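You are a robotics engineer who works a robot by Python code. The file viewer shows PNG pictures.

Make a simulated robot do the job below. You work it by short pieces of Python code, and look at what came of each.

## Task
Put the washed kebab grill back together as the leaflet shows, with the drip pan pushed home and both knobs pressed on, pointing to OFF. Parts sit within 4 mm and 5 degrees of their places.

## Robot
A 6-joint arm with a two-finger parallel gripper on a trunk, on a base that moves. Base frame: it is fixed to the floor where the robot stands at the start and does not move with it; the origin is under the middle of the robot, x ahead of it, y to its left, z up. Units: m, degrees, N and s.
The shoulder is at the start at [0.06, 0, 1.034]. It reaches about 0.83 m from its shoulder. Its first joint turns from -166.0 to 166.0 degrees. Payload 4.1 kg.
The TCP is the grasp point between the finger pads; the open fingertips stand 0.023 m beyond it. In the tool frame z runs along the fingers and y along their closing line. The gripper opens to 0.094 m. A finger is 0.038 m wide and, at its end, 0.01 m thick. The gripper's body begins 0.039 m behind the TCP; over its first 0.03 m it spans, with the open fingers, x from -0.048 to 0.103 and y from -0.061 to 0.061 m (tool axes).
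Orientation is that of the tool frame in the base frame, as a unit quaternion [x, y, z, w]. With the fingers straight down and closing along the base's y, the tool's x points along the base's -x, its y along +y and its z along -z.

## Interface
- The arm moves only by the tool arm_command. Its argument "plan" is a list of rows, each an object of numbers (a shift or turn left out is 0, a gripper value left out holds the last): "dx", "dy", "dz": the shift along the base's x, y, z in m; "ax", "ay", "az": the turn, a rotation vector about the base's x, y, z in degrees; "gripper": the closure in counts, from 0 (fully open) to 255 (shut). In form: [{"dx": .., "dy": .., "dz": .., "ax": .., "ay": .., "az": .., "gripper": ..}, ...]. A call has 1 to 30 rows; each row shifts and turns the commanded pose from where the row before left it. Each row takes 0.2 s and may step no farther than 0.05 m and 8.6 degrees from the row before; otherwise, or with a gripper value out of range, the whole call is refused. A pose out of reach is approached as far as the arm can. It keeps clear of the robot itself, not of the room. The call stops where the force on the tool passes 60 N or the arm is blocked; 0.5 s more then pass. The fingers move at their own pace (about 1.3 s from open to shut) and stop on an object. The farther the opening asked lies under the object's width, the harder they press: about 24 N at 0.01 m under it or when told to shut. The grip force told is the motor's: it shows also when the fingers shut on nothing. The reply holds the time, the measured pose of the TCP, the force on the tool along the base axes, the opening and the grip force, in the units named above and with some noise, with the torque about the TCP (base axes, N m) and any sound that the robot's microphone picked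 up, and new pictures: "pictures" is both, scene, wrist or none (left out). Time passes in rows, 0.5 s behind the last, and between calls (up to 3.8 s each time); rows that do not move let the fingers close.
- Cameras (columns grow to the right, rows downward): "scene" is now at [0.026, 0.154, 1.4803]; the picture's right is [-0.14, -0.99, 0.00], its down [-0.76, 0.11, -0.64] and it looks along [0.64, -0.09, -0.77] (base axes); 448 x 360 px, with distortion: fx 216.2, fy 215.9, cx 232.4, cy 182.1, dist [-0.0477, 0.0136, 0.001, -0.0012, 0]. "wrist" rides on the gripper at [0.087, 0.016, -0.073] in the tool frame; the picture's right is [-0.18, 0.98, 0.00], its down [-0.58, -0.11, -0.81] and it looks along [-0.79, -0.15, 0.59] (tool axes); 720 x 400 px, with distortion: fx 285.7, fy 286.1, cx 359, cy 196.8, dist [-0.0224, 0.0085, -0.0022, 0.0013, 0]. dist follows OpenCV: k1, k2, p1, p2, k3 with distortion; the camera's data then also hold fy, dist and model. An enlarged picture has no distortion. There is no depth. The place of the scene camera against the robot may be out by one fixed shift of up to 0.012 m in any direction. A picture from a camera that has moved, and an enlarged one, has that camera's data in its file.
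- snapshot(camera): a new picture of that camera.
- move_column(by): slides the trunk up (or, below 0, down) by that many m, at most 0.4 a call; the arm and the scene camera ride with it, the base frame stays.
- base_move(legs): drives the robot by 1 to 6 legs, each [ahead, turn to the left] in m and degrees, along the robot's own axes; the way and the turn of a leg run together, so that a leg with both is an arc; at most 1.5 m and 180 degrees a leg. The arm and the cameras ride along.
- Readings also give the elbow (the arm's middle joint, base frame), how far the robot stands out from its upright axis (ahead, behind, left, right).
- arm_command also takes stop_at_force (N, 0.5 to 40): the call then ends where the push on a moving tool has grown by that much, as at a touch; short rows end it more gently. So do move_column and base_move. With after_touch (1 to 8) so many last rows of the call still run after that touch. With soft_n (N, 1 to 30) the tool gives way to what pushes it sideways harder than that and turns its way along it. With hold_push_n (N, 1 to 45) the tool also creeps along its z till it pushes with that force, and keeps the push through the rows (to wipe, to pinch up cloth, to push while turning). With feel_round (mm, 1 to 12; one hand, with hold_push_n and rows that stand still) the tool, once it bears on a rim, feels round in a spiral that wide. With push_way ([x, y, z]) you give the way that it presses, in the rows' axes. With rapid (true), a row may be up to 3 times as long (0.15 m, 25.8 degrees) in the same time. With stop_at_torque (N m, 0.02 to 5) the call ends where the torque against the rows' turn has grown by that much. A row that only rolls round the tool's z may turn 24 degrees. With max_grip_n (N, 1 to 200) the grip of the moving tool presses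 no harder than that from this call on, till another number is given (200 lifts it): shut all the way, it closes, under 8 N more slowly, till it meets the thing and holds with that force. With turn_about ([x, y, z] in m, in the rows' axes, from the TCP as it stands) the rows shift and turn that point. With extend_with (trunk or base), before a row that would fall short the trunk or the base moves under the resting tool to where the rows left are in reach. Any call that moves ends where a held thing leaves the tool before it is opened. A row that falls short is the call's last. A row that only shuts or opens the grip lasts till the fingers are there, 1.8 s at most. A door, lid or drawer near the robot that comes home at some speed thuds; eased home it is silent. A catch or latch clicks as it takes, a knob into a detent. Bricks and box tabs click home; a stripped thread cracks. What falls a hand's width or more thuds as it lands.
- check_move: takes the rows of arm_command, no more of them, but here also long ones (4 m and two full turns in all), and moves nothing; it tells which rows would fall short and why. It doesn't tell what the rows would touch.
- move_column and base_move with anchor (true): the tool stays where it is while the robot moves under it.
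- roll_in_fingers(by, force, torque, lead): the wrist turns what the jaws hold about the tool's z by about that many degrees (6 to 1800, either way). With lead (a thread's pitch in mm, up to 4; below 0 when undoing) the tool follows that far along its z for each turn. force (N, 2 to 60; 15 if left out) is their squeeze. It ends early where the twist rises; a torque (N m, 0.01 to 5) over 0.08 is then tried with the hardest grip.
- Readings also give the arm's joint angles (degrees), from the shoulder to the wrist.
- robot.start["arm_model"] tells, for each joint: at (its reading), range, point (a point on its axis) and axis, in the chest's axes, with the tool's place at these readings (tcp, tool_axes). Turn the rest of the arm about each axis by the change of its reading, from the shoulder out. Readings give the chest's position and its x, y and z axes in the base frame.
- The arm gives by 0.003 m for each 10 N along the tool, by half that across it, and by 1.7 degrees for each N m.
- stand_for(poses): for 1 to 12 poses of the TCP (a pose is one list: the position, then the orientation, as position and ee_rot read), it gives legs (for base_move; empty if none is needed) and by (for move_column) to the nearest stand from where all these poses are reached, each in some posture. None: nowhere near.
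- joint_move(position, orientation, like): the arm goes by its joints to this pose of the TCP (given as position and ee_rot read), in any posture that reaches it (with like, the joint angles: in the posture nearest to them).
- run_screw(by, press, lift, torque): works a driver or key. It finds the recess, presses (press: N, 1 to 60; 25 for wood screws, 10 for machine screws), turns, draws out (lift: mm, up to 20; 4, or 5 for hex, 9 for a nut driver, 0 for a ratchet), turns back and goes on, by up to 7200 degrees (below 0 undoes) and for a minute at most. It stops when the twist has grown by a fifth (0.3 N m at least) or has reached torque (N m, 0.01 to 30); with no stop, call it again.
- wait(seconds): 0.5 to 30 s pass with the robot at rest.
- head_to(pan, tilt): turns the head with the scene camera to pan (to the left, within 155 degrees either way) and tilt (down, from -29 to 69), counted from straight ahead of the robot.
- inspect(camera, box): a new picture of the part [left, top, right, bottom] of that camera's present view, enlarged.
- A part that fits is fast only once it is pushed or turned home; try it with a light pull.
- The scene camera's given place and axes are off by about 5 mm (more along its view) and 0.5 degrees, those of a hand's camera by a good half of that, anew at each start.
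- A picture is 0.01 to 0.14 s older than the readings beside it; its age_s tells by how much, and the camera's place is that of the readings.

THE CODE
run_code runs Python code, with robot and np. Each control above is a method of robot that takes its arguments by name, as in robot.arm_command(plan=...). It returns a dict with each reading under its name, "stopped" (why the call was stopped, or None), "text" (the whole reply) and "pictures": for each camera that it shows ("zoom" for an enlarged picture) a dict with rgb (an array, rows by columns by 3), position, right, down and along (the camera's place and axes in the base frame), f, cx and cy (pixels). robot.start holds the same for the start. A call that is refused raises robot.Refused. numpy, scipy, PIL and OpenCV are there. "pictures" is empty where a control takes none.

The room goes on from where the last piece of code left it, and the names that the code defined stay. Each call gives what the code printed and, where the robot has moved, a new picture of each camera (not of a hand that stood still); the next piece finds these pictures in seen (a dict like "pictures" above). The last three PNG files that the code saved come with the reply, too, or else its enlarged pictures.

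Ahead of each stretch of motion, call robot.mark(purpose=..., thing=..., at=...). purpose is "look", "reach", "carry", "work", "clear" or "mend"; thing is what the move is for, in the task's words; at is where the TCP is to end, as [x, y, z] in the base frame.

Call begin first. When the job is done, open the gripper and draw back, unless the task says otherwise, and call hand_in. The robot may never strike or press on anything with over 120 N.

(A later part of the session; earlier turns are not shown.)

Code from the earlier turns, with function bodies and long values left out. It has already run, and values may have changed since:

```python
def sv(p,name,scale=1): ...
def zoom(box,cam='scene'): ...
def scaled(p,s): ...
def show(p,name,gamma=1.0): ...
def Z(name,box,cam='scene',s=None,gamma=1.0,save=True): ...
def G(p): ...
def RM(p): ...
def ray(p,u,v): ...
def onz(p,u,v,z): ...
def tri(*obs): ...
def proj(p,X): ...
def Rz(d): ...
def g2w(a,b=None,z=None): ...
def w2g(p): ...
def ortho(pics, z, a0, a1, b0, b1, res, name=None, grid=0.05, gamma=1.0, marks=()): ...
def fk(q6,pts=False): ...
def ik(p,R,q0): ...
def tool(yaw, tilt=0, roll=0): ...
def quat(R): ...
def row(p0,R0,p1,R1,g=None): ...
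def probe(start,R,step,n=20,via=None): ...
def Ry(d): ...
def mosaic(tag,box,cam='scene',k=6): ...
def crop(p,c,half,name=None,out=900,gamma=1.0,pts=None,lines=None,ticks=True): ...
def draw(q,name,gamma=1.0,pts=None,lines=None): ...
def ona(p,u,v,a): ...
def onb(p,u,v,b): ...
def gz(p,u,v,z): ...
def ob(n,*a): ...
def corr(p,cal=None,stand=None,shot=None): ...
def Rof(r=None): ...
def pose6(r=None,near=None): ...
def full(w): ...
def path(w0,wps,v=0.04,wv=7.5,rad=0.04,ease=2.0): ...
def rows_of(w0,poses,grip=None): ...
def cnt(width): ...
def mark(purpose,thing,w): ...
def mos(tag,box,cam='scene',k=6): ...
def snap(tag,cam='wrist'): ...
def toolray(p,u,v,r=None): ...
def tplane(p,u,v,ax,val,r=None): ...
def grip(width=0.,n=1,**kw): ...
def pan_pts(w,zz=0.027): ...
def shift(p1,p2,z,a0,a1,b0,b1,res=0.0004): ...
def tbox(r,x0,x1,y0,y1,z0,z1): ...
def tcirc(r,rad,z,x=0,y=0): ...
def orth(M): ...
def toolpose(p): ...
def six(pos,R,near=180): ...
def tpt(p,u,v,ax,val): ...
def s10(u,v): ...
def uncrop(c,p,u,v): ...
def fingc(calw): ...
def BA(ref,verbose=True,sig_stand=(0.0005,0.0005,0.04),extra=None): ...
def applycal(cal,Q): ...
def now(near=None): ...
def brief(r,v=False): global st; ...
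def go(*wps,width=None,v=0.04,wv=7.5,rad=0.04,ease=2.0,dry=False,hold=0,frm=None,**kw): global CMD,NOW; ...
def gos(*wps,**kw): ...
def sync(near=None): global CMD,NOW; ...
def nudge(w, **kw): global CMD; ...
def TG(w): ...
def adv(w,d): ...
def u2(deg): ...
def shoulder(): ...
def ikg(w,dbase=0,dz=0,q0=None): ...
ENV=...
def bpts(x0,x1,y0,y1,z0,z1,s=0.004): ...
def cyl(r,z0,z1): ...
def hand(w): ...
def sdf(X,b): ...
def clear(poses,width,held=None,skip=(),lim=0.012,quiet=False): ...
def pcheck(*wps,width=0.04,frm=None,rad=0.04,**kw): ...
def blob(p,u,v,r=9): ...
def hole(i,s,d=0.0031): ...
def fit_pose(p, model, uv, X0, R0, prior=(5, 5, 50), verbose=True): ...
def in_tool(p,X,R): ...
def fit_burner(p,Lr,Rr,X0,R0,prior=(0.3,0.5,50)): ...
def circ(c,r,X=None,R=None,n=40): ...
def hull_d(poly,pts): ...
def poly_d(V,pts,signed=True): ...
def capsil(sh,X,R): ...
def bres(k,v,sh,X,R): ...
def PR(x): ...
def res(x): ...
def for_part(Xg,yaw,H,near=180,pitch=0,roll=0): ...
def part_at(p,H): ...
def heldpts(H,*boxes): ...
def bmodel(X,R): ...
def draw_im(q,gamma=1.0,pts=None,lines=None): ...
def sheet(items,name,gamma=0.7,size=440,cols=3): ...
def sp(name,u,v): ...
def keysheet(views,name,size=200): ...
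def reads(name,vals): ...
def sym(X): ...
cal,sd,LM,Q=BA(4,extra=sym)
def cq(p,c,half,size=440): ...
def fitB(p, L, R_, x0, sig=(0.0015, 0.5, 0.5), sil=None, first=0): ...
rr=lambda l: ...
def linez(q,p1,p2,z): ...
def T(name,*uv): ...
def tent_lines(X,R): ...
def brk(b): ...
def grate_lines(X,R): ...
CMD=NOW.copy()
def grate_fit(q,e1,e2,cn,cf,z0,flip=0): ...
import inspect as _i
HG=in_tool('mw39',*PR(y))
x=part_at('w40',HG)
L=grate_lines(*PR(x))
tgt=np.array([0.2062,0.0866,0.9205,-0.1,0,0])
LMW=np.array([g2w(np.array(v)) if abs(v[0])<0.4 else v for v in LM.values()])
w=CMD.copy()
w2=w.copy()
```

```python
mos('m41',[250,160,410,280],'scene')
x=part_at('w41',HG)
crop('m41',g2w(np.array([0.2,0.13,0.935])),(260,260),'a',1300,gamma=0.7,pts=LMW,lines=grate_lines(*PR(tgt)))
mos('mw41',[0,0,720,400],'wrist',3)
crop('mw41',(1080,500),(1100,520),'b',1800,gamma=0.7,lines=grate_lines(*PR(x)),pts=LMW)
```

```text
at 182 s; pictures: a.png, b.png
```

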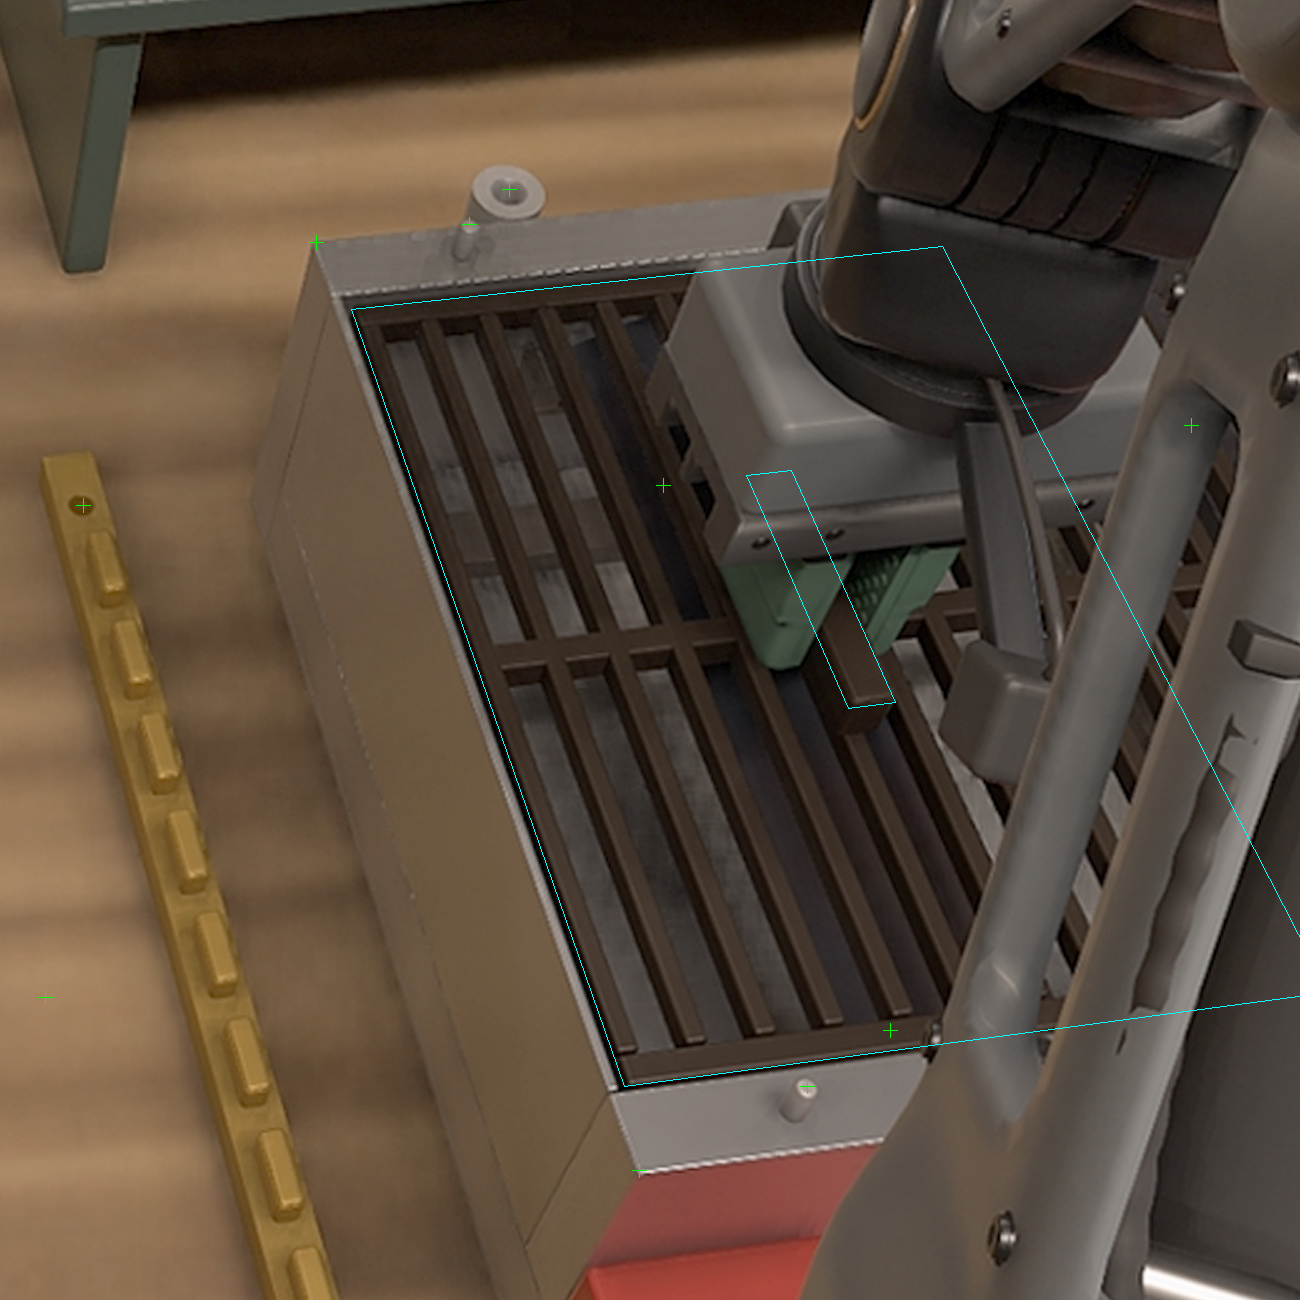

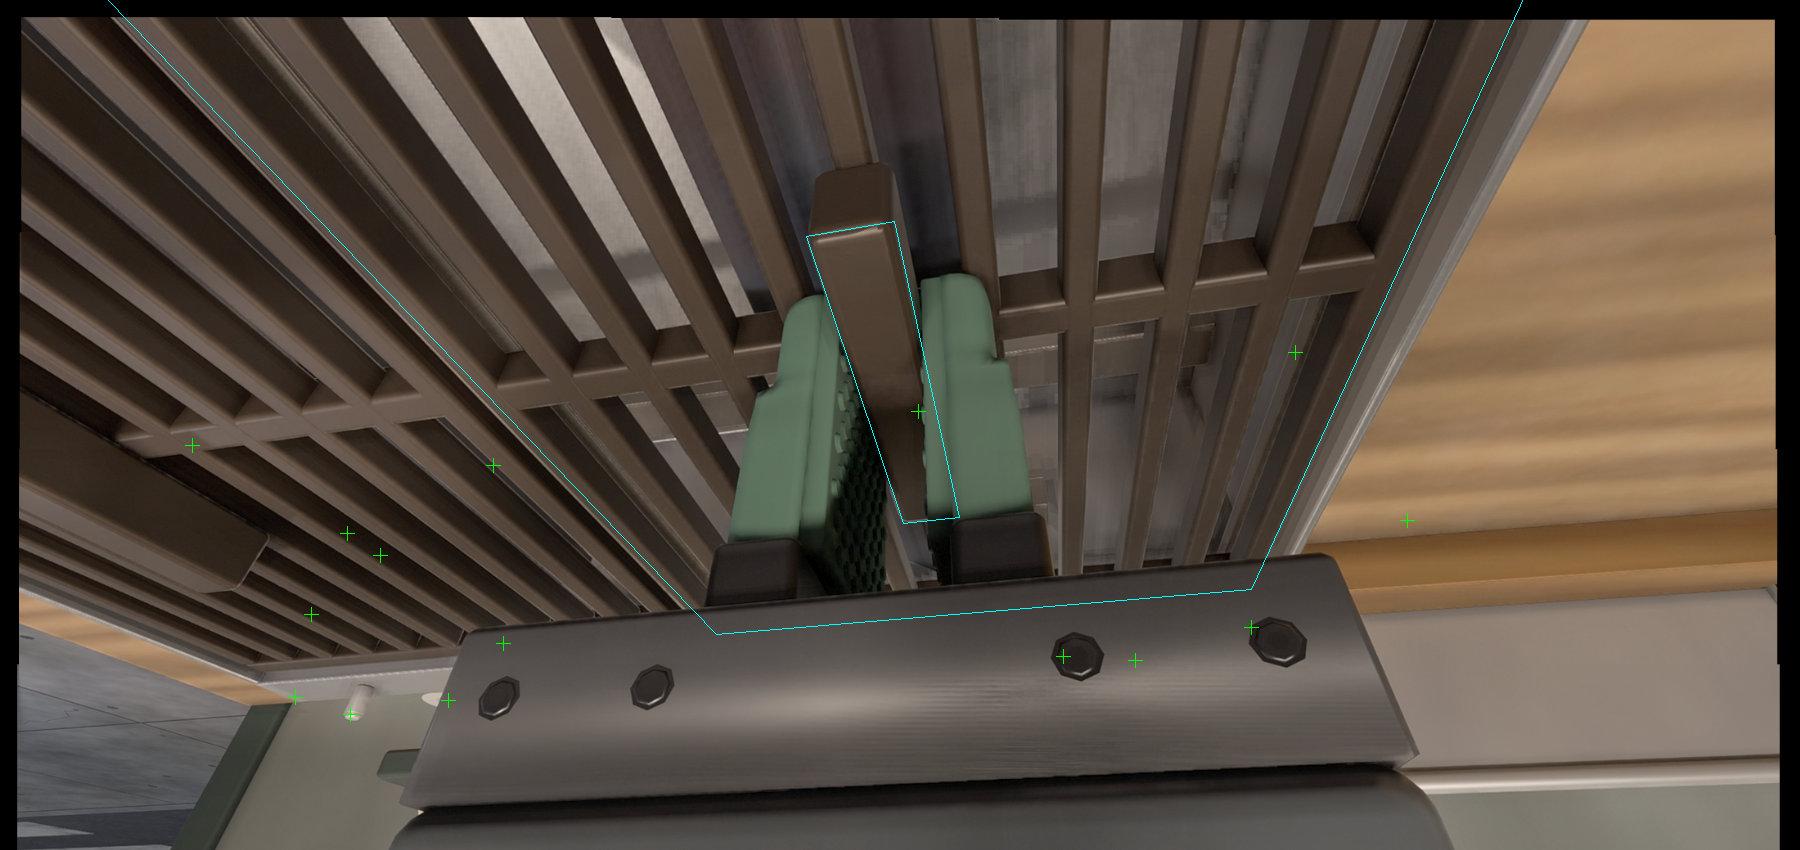

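```python
t,Rt=toolpose('w41')
def boxl(x0,x1,y0,y1,z0,z1):
    c=lambda z:[[x0,y0,z],[x1,y0,z],[x1,y1,z],[x0,y1,z],[x0,y0,z]]
    return [np.array(c(z0)),np.array(c(z1))]+[np.array([[x,y,z0],[x,y,z1]]) for x in (x0,x1) for y in (y0,y1)]
Ls=[l@Rt.T+t for l in boxl(-.026,.026,-.049,.049,-.091,-.039)]
crop('m41',t+[0,0,0.06],(130,130),'a',1000,gamma=0.7,lines=Ls)
mos('m42',[240,180,300,285],'scene')
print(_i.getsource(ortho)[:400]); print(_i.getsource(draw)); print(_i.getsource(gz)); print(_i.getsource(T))
ortho(['m42'],0.8114,0.03,0.38,0.19,0.27,0.00025,name='b',grid=0.02)
```

```text
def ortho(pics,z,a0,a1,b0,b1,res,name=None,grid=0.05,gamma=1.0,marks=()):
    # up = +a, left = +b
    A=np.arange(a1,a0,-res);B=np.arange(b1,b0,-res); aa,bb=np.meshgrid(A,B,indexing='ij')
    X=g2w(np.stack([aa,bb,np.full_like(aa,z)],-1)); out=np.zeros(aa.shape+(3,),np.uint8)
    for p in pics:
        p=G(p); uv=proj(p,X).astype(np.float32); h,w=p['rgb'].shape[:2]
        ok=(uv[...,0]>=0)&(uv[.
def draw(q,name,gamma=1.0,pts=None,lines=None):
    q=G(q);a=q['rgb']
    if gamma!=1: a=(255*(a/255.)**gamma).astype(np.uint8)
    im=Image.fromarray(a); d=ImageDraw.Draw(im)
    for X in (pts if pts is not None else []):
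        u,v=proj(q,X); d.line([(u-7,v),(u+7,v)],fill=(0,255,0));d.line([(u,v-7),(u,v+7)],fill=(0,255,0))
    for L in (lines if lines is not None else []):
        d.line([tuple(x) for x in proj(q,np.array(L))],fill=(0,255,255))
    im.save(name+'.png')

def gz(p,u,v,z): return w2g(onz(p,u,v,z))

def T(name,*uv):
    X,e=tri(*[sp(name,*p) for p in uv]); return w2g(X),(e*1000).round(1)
at 182 s; pictures: a.png, b.png
```

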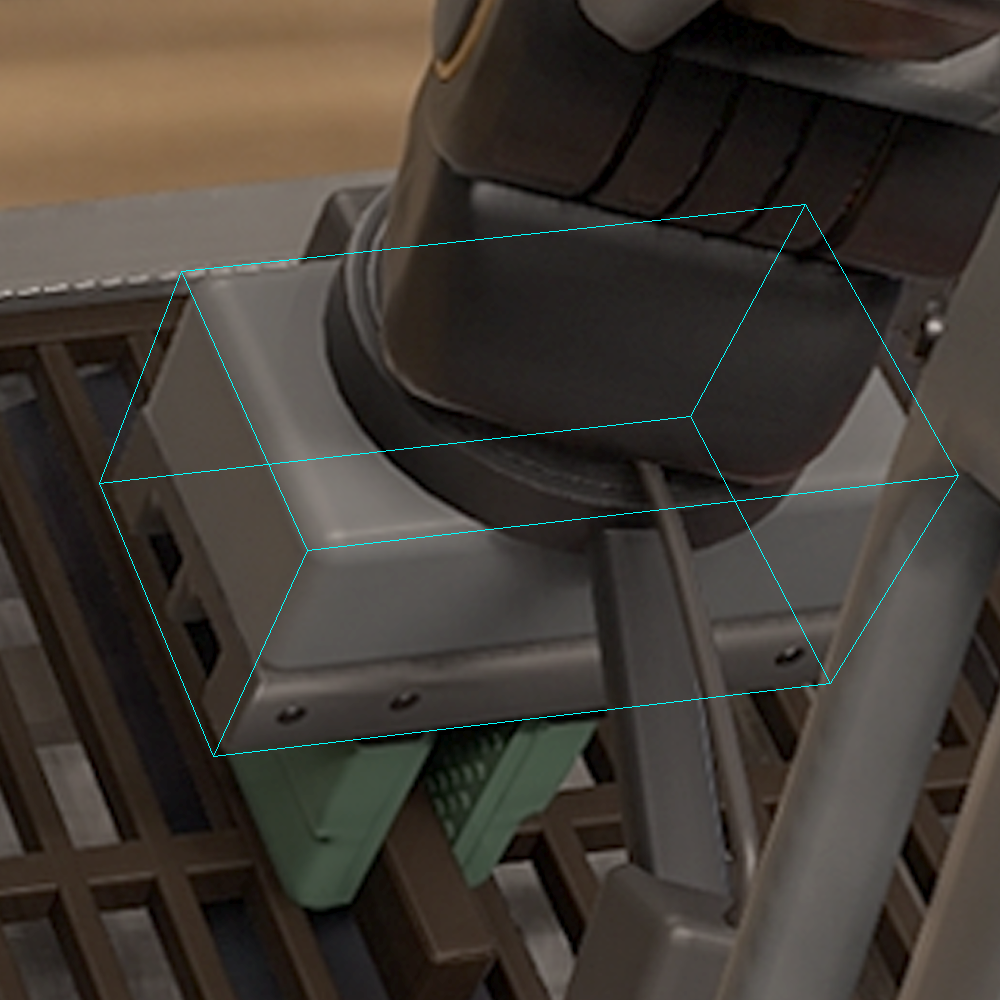

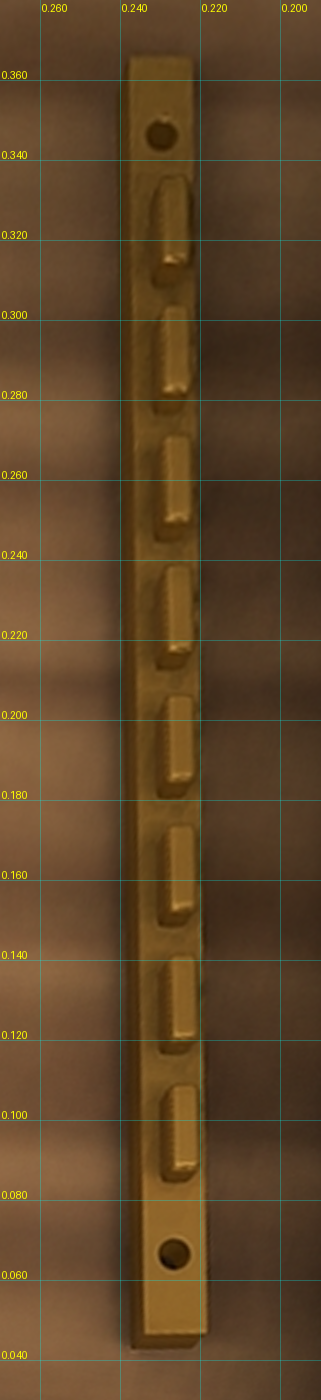

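```python
ENV['grL']=(0.091,0.322,0.001,0.172,0.92,0.929); ENV['grLh']=(0.172,0.243,0.080,0.093,0.92,0.946)
sync(180)
w1=CMD.copy(); w1[2]=0.995
w2=np.array([0.207,0.2345,0.995,180.6,0,0]); w3=np.array([0.2065,0.2340,0.8255,180.6,0,0])
c=pcheck(w1,w2,w3,width=0.038,rad=0.03); print(c)
print(go(w1,w2,w3,dry=True,rad=0.03))
```

```text
clearance mm: [('finger', 'railA', np.float64(1.8), [0.207, 0.234, 0.841]), ('finger', 'table', np.float64(3.9), [0.206, 0.234, 0.826]), ('body', 'Lwall', np.float64(7.7), [0.206, 0.234, 0.826]), ('body', 'Lledge', np.float64(11.7), [0.206, 0.234, 0.826]), ('finger', 'grLh', np.float64(12.0), [0.21, 0.087, 0.964])]
0.001752872559944274
11 rows; every row is in reach
True
at 182 s; pictures: scene, wrist
```

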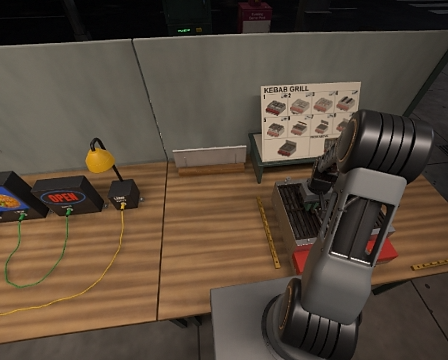

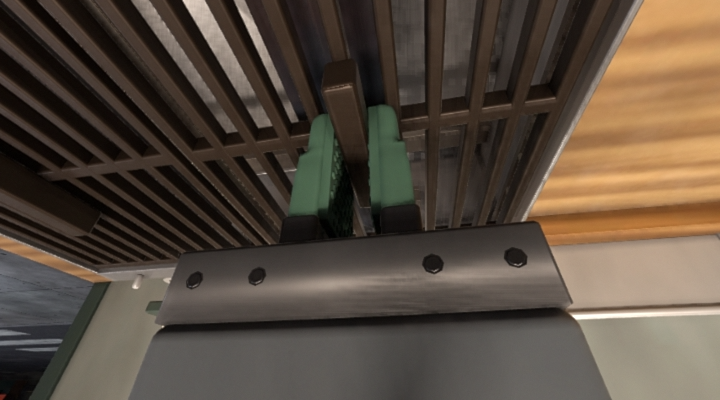

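```python
mark('clear','grate',w1)
grip(0.042)
mark('reach','skewer rail',w3)
w3a=w3.copy(); w3a[2]=0.90
r=go(w1,w2,w3a,w3,width=0.042,rad=0.03,v=0.028,ease=2.5,hold=1)
mos('mw43',[0,0,720,400],'wrist',3); mos('m43',[240,160,410,285],'scene')
crop('mw43',(1080,400),(1100,420),'a',1800,gamma=0.7)
crop('m43',g2w(np.array([0.2,0.16,0.90])),(400,330),'b',1300,gamma=0.7,pts=LMW)
```

```text
t 183.4 | F [-0.4, -0.1, 0.3] T [0.04, -0.01, -0.02] open 0.0418 grip 0.1 | base [-0.2099  0.2686] h -0.1 z 1.1431 q [27.0, 30.4, 116.3, 0.0, 33.3, -26.9]
   >> mean force: [-0.15, 0.23, -1.98]
   >> stops so far: 1, the hardest at 68 N
t 186.8 | F [-0.3, 0.7, -0.6] T [-0.03, 0.0, 0.03] open 0.0418 grip 0.0 | base [-0.2099  0.2686] h -0.1 z 1.1431 q [5.6, 48.1, 120.4, -1.1, 11.6, -4.8]
   >> stops so far: 1, the hardest at 68 N
   at [  0.2062   0.2359   0.8258 180.524    0.0248   0.2097] err mm [-0.3  1.9  0.3]
at 187 s; pictures: scene, wrist, a.png, b.png
```

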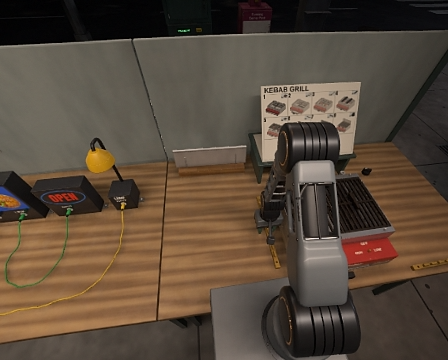

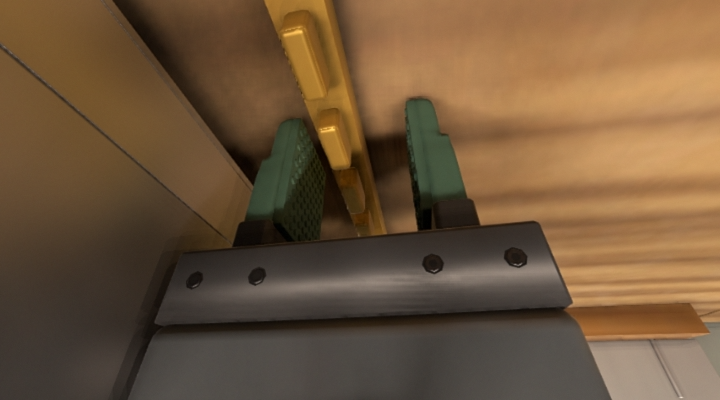

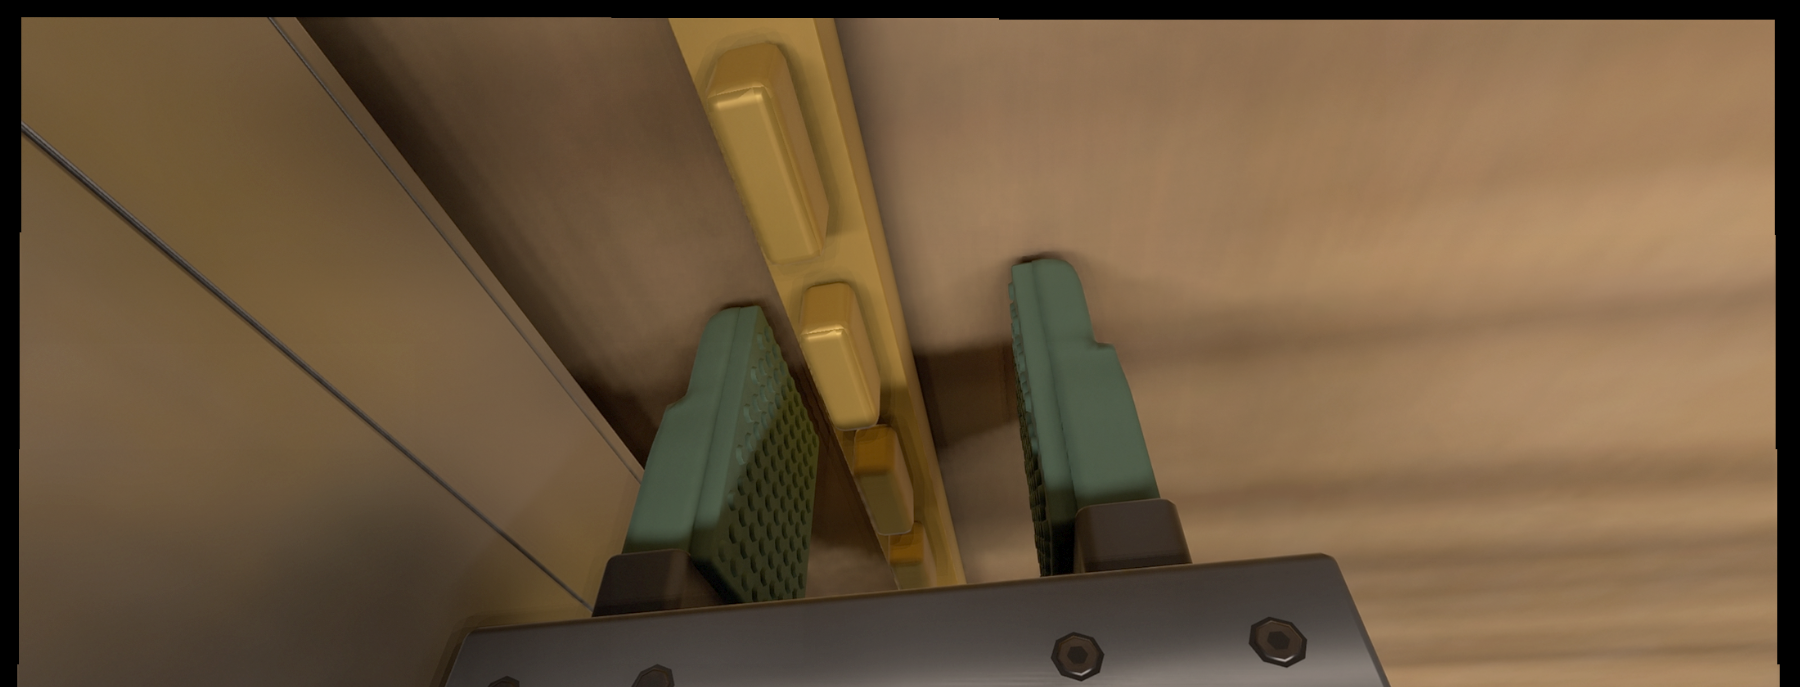

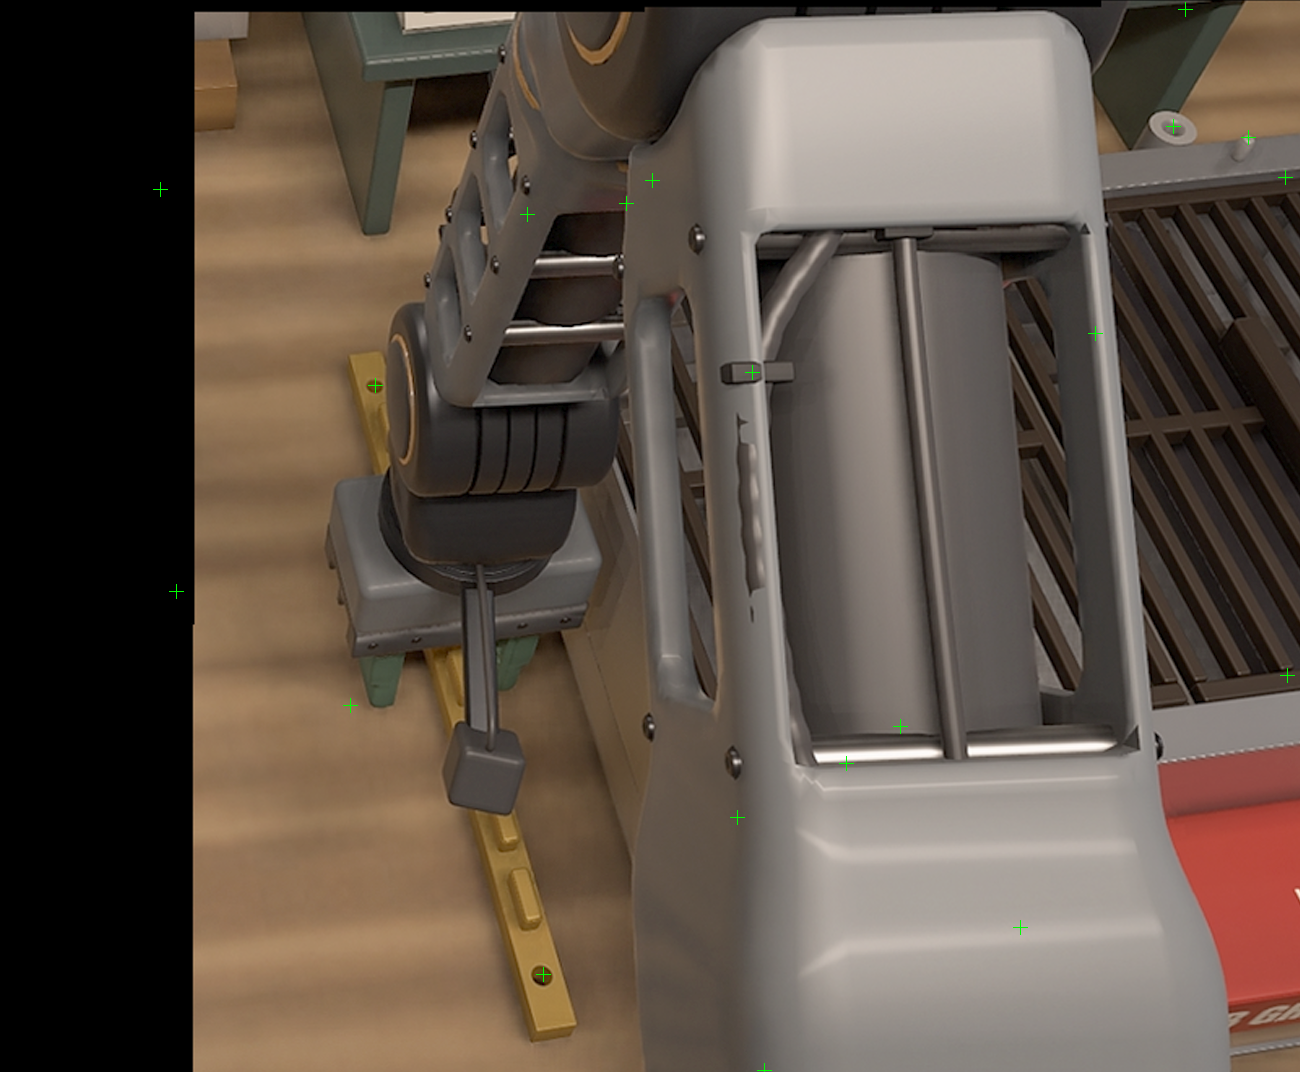

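```python
grip(0.0,n=2)
mos('mw44',[0,0,720,400],'wrist',3); mos('m44',[240,180,300,285],'scene')
crop('mw44',(1080,400),(500,420),'a',1000,gamma=0.7)
ortho(['m44'],0.8114,0.03,0.38,0.20,0.27,0.00025,name='b',grid=0.02)
print(now(180))
```

```text
t 188.2 | F [0.2, 0.3, 0.4] T [0.03, -0.01, 0.12] open 0.0158 grip 24.1 | base [-0.2099  0.2686] h -0.1 z 1.143 q [5.6, 48.1, 120.4, -0.9, 11.6, -5.3]
   >> mean force: [-0.14, 0.09, 0.32]
   >> stops so far: 1, the hardest at 68 N
[  0.2054   0.2355   0.8262 180.6013   0.1731   0.1432]
at 188 s; pictures: scene, wrist, a.png, b.png
```

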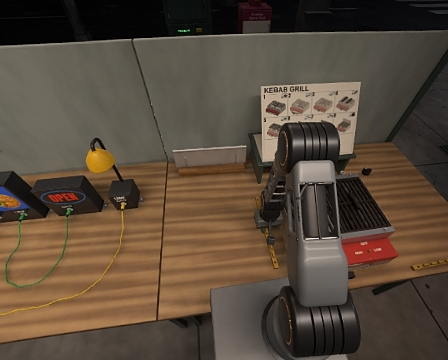

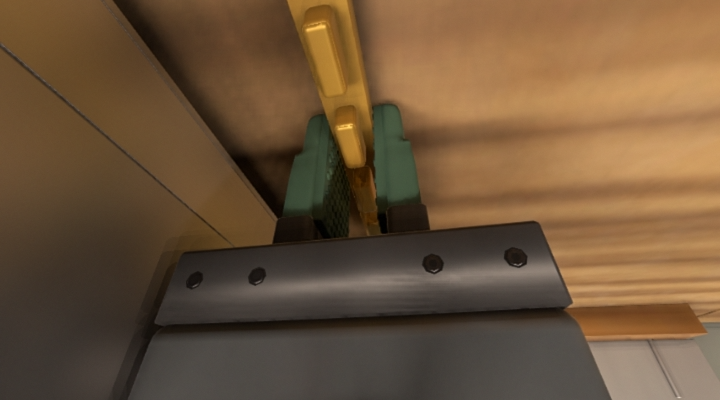

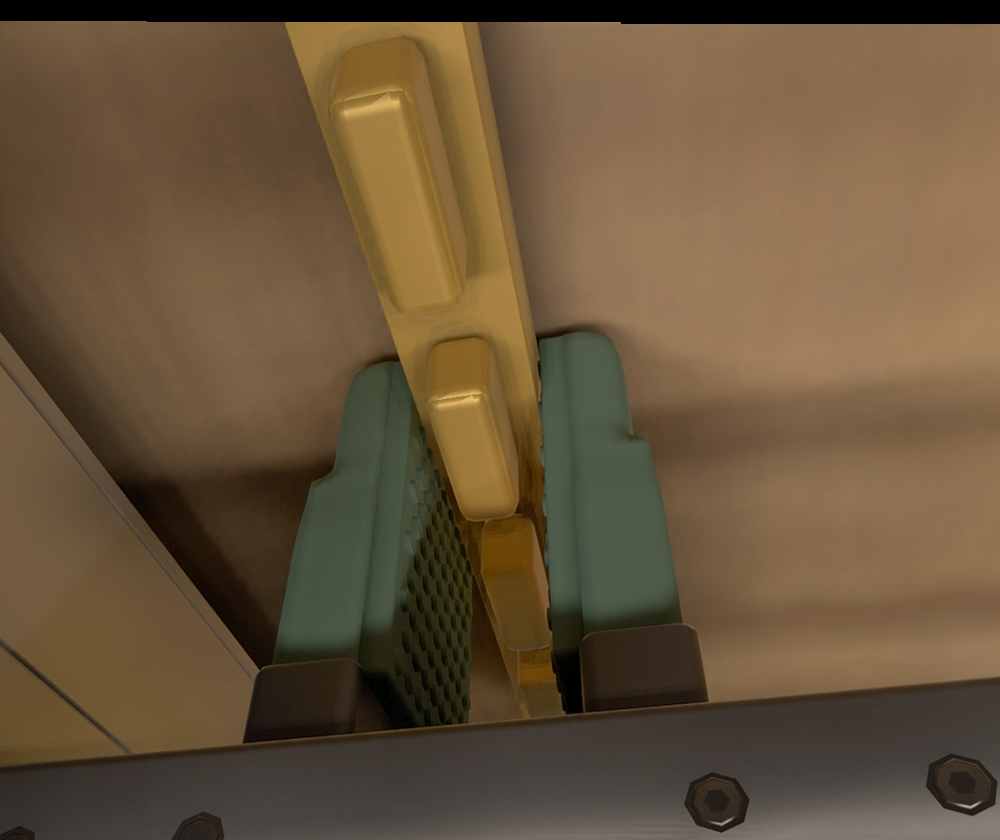

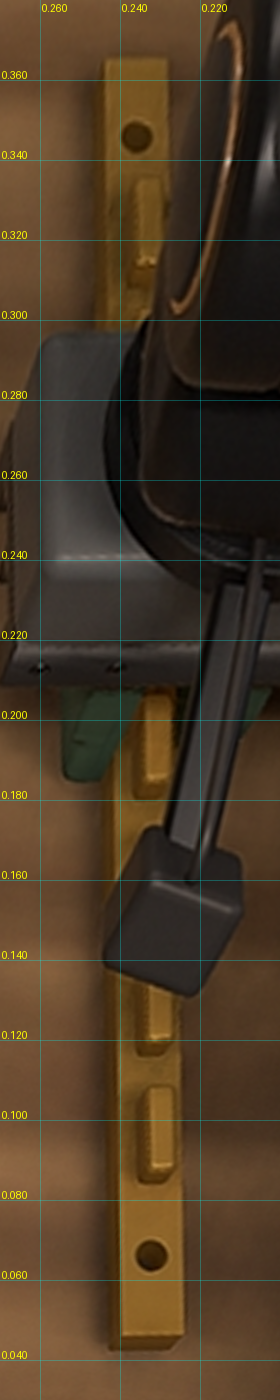

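```python
def rail_lines(X,R,H=0.012,TH=0.020,TL=0.011,TW=0.004):
    L=[np.array([[a,b,H] for a,b in ((-.16,-.008),(.16,-.008),(.16,.008),(-.16,.008),(-.16,-.008))])]
    L=[np.vstack([np.linspace(l[i],l[i+1],20) for i in range(4)]) for l in L]
    for s in (-.008,.008): L.append(np.linspace([-.16,s,0],[.16,s,0],20))
    for c in np.arange(-3.5,4)*0.032:
        for z in (H,TH): L.append(np.array([[c+a,b,z] for a,b in ((-TL,-TW),(TL,-TW),(TL,TW),(-TL,TW),(-TL,-TW))]))
    out=[l@R.T+X for l in L]
    for s in (-.14,.14): out.append(circ((s,0,H),0.004,X,R))
    return out
def vis(p,L):
    p=G(p); o=[]
    for l in L:
        k=((l-p['position'])@p['along'])>0.03
        if k.sum()>1: o.append(l[k])
    return o
t,Rt=toolpose('mw44'); print(six(t,Rt,180))
FL=np.diag([-1.,1,-1])
HR=(np.array([-0.001,0,0.0272]),FL.copy())
crop('mw44',(1040,300),(280,300),'a',1300,gamma=0.7,lines=vis('mw44',rail_lines(t+Rt@HR[0],Rt@HR[1])))
```

```text
[  0.2054   0.2355   0.8262 180.6013   0.1731   0.1432]
at 188 s; pictures: a.png
```

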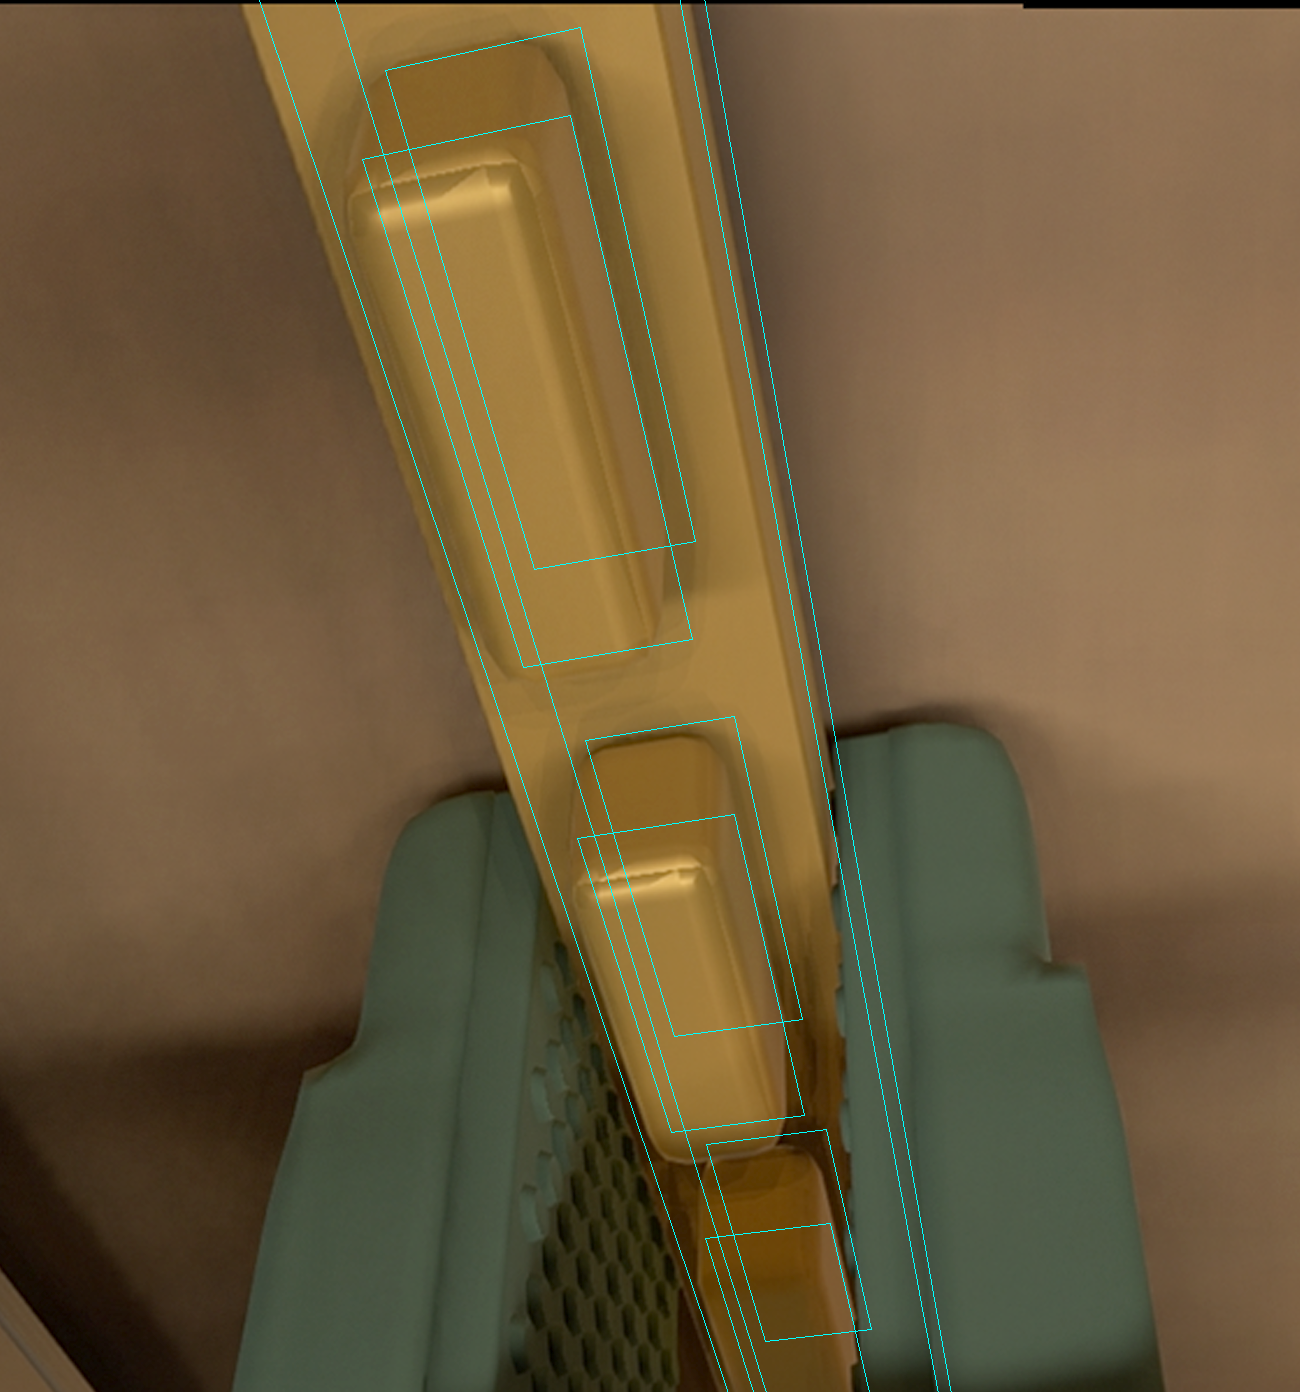

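```python
from scipy.optimize import least_squares
def toolray(p,u,v):
    o,d=ray(p,u,v); t,Rt=toolpose(p); return (o-t)@Rt,d@Rt
def ton(p,u,v,z):
    o,d=toolray(p,u,v); return o+d*(z-o[2])/d[2]
for z in (0.013,0.014,0.015,0.016):
    l=[ton('a',*q,z) for q in ((243,5),(540,880))]; r_=[ton('a',*q,z) for q in ((655,5),(810,760))]; tb=[ton('a',*q,z) for q in ((460,54),(655,738),(765,1149))]
    print(z,'L',np.round(np.array(l)[:,:2]*1000,1).tolist(),'R',np.round(np.array(r_)[:,:2]*1000,1).tolist(),'teeth',np.round(np.array(tb)[:,:2]*1000,1).tolist())
for z in (0.004,0.005,0.006,0.007):
    tb=[ton('a',*q,z) for q in ((440,178),(585,668),(640,877),(720,1160))]
    print(z,np.round(np.array(tb)[:,:2]*1000,1).tolist())
print([ton('a',*q,0.027)*1000 for q in ((688,5),(833,740))])
```

```text
0.013 L [[61.8, -8.1], [19.2, -8.2]] R [[59.0, 7.2], [24.2, 7.6]] teeth [[58.7, -0.5], [27.0, 0.0], [-4.7, 0.1]]
0.014 L [[61.5, -8.4], [18.4, -8.5]] R [[58.6, 7.1], [23.5, 7.5]] teeth [[58.4, -0.7], [26.3, -0.2], [-5.8, -0.1]]
0.015 L [[61.2, -8.6], [17.6, -8.8]] R [[58.3, 7.0], [22.7, 7.5]] teeth [[58.1, -0.9], [25.6, -0.3], [-6.9, -0.3]]
0.016 L [[60.9, -8.9], [16.8, -9.1]] R [[58.0, 6.9], [22.0, 7.4]] teeth [[57.7, -1.1], [24.9, -0.5], [-8.0, -0.4]]
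0.004 [[58.1, -0.6], [37.5, -0.5], [25.6, -0.8], [4.6, -0.9]]
0.005 [[57.7, -0.9], [36.9, -0.7], [24.8, -1.0], [3.5, -1.1]]
0.006 [[57.3, -1.1], [36.2, -1.0], [24.0, -1.2], [2.4, -1.4]]
0.007 [[56.9, -1.3], [35.6, -1.2], [23.2, -1.4], [1.3, -1.6]]
[array([54.0364,  7.2333, 27.    ]), array([14.9891,  7.8541, 27.    ])]
at 188 s; pictures: none, as the robot has not moved
```

```python
HR=(np.array([-0.0004,-0.0005,0.0265]),FL.copy())
RAIL=[(-.16,.16,-.008,.008,0,.022)]
ENV.pop('railA')
wF=for_part((0.0795,-0.00215,0.9325),-90.08,HR,near=90); print(wF)
sync(180)
w1=CMD.copy(); w1[2]=0.90; w1[1]+=0.003
w2=np.array([0.2,0.236,0.99,178,0,0]); w3=np.array([0.15,0.09,1.005,125,0,0]); w4=wF.copy(); w4[2]=1.0; w4[:2]+=[0.004,0.006]; w5=wF.copy(); w5[2]+=0.0165
wps=[w1,w2,w3,w4,w5]
c=pcheck(*wps,width=0.016,held=heldpts(HR,*RAIL),skip=(('held','table'),('finger','table')),rad=0.03)
ok=go(*wps,dry=True,rad=0.03)
if ok and c>0.003:
    mark('carry','skewer rail',wF)
    r=go(*wps,rad=0.03,v=0.03,hold=3)
    mos('mw45',[0,0,720,400],'wrist',3); mos('m45',[250,160,410,280],'scene')
    x=part_at('mw45',HR); print(x)
    crop('mw45',(1080,400),(1100,420),'a',1800,gamma=0.7)
    crop('m45',g2w(np.array([0.1,0.03,0.94])),(340,230),'b',1500,gamma=0.7,pts=LMW)
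```

```text
[ 0.08   -0.0018  0.959  89.92   -0.      0.    ]
clearance mm: [('held', 'pinFL', np.float64(4.0), [0.08, -0.002, 0.975]), ('held', 'pinFR', np.float64(4.0), [0.08, -0.002, 0.975]), ('body', 'Lwall', np.float64(9.7), [0.205, 0.236, 0.834])]
18 rows; every row is in reach
t 192.9 | F [-0.4, -0.3, -3.4] T [-0.04, 0.01, -0.02] open 0.0158 grip 23.9 | base [-0.2099  0.2686] h -0.1 z 1.143 q [49.8, 21.8, 126.5, 0.2, 31.7, 40.4]
   >> mean force: [0.08, -0.3, -3.41]
   >> stops so far: 1, the hardest at 68 N
   at [ 0.0809 -0.0034  0.976  89.7708  0.0716 -0.1699] err mm [ 0.9 -1.6  0.5]
[  0.0804  -0.0037   0.9495 -90.2292   0.0716   0.1699]
at 193 s; pictures: scene, wrist, a.png, b.png
```

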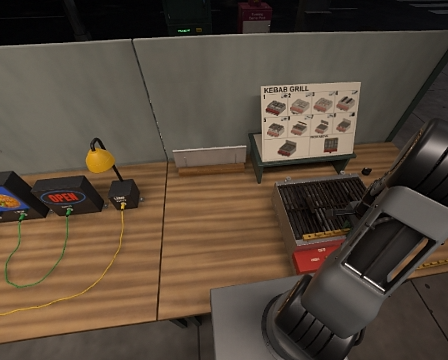

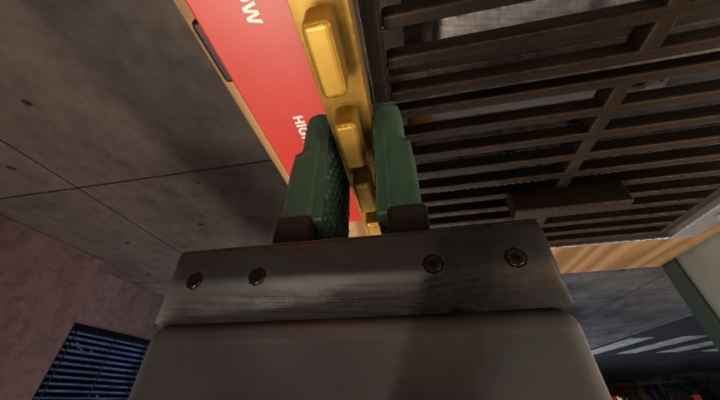

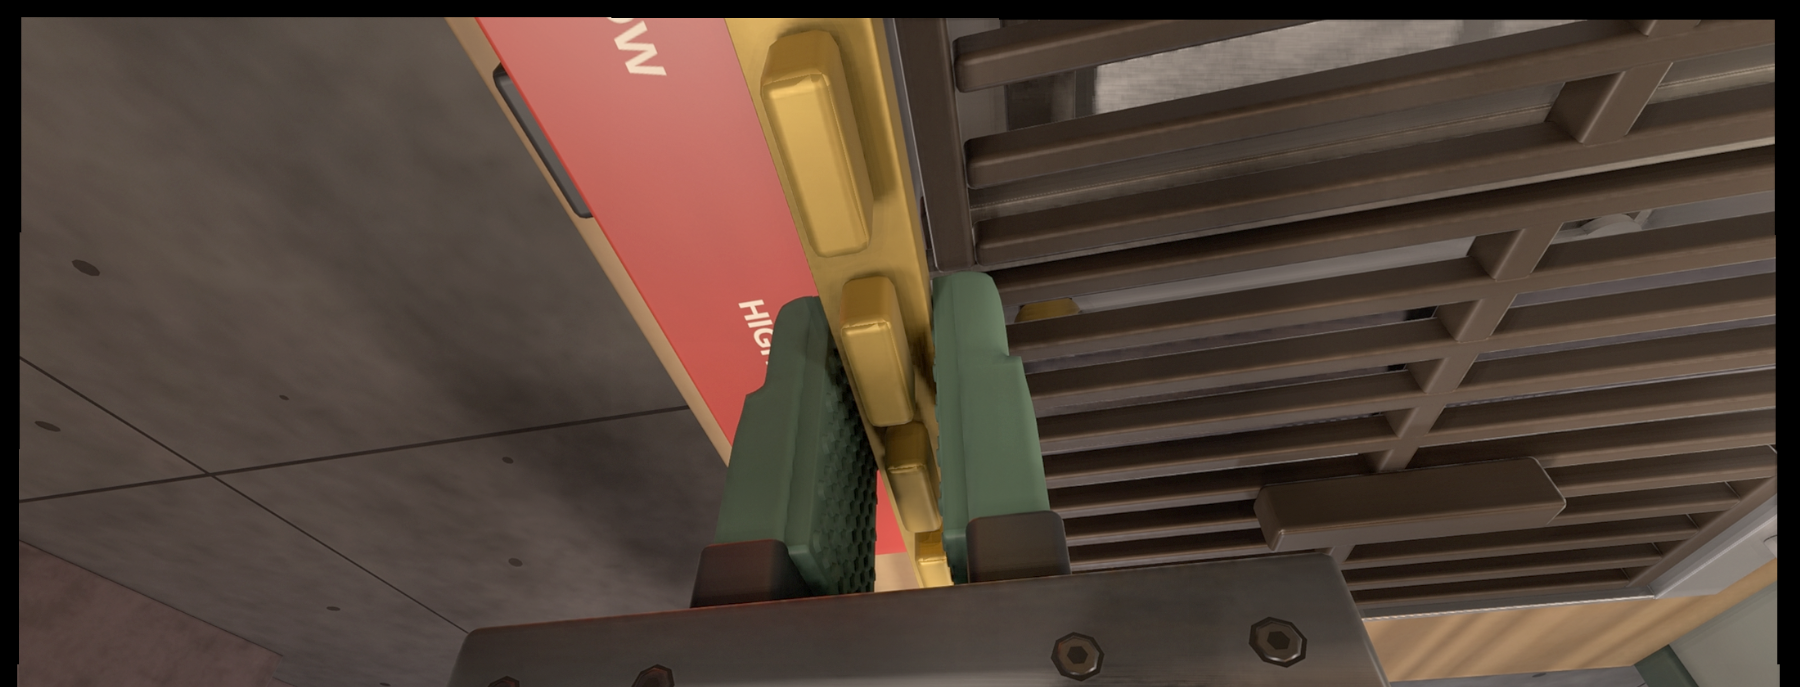

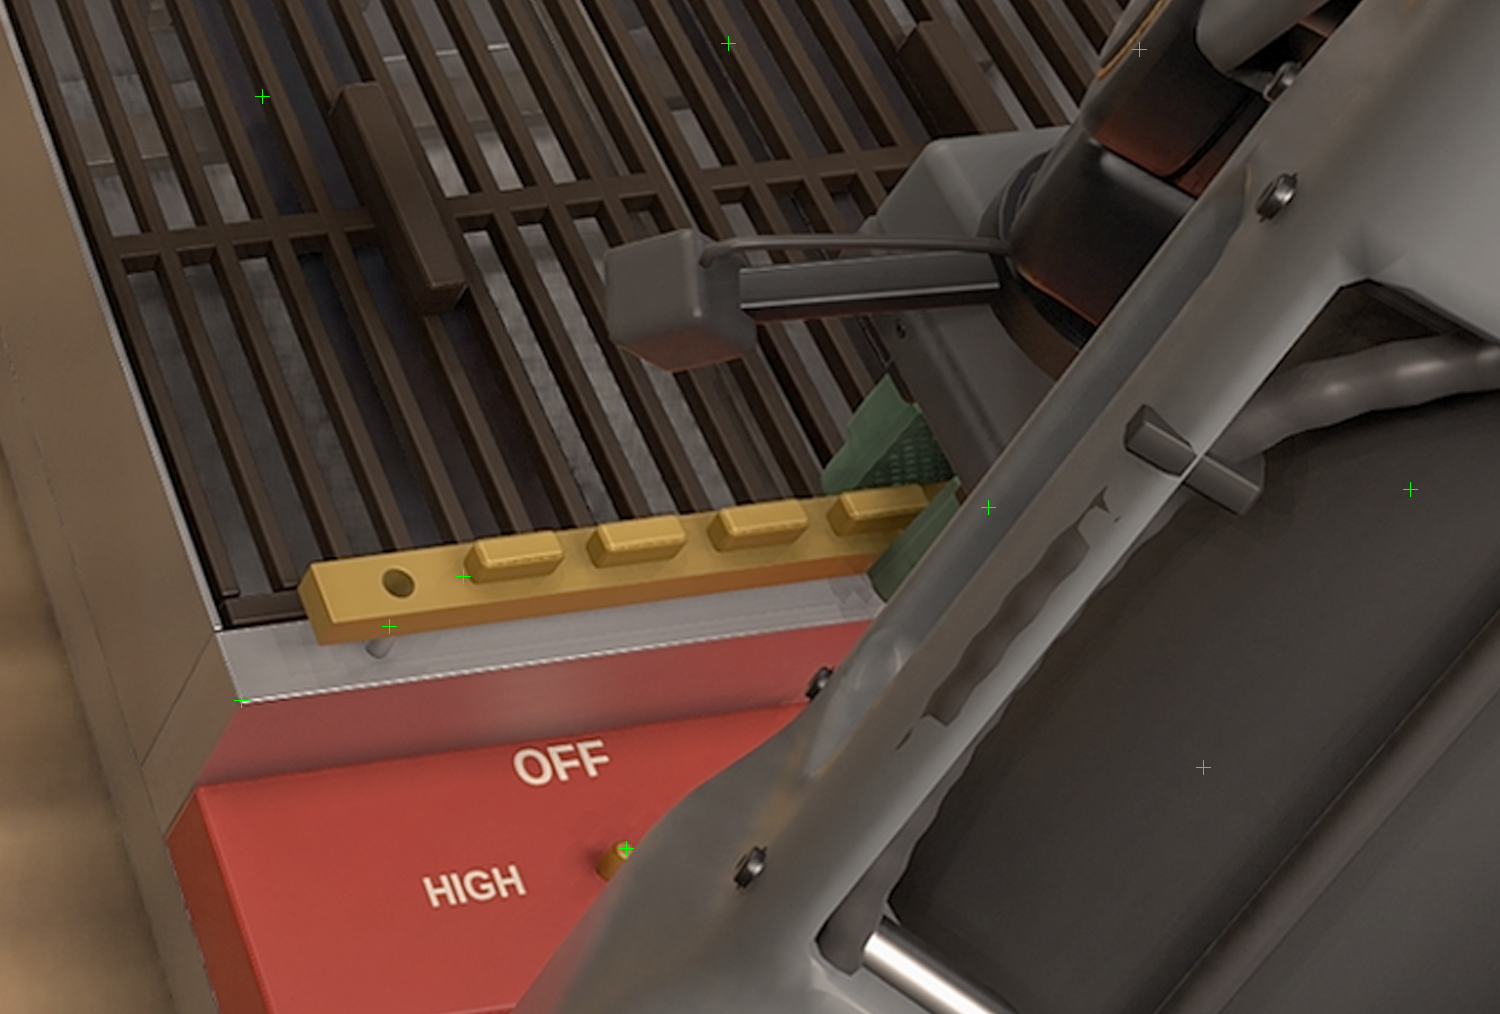

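```python
def railL(x): return rail_lines(*PR(x),H=0.0128,TH=0.0225)
print('hole',gz('b',398,582,x[2]+0.0128),'rim corner',gz('b',242,703,0.9321),w2g(LM['rimFL']),'pin base',gz('b',378,648,0.9325),'stem',gz('b',625,851,0.8955),w2g(LM['stemL']))
print('rail far edge',linez('b',(316,563),(822,497),x[2]+0.0128),'\nrail low edge',linez('b',(318,644),(868,572),x[2]),'\nrim',linez('b',(242,703),(870,620),0.9325))
crop('m45',g2w(np.array([0.08,0.08,0.95])),(170,80),'c',1700,gamma=0.7,pts=LMW,lines=railL(x))
rim=[g2w(np.linspace([a,-0.18,0.9325],[a,0.177,0.9325],60)) for a in (0.070,0.0888)]
crop('mw45',(1040,300),(280,300),'a',1200,gamma=0.7,lines=vis('mw45',railL(x)+rim))
```

```text
hole [0.0831 0.1396 0.9623] rim corner [0.0698 0.1769 0.9321] [0.0706 0.1767 0.9321] pin base [0.079  0.1377 0.9325] stem [0.032  0.0785 0.8955] [0.0325 0.0779 0.8955]
rail far edge (array([0.0908, 0.158 , 0.9623]), array([0.0905, 0.0242, 0.9623]), -0.12) 
rail low edge (array([0.0753, 0.1597, 0.9495]), array([0.0747, 0.0142, 0.9495]), -0.26) 
rim (array([0.0697, 0.1771, 0.9325]), array([0.0688, 0.0091, 0.9325]), -0.29)
at 193 s; pictures: c.png, a.png
```

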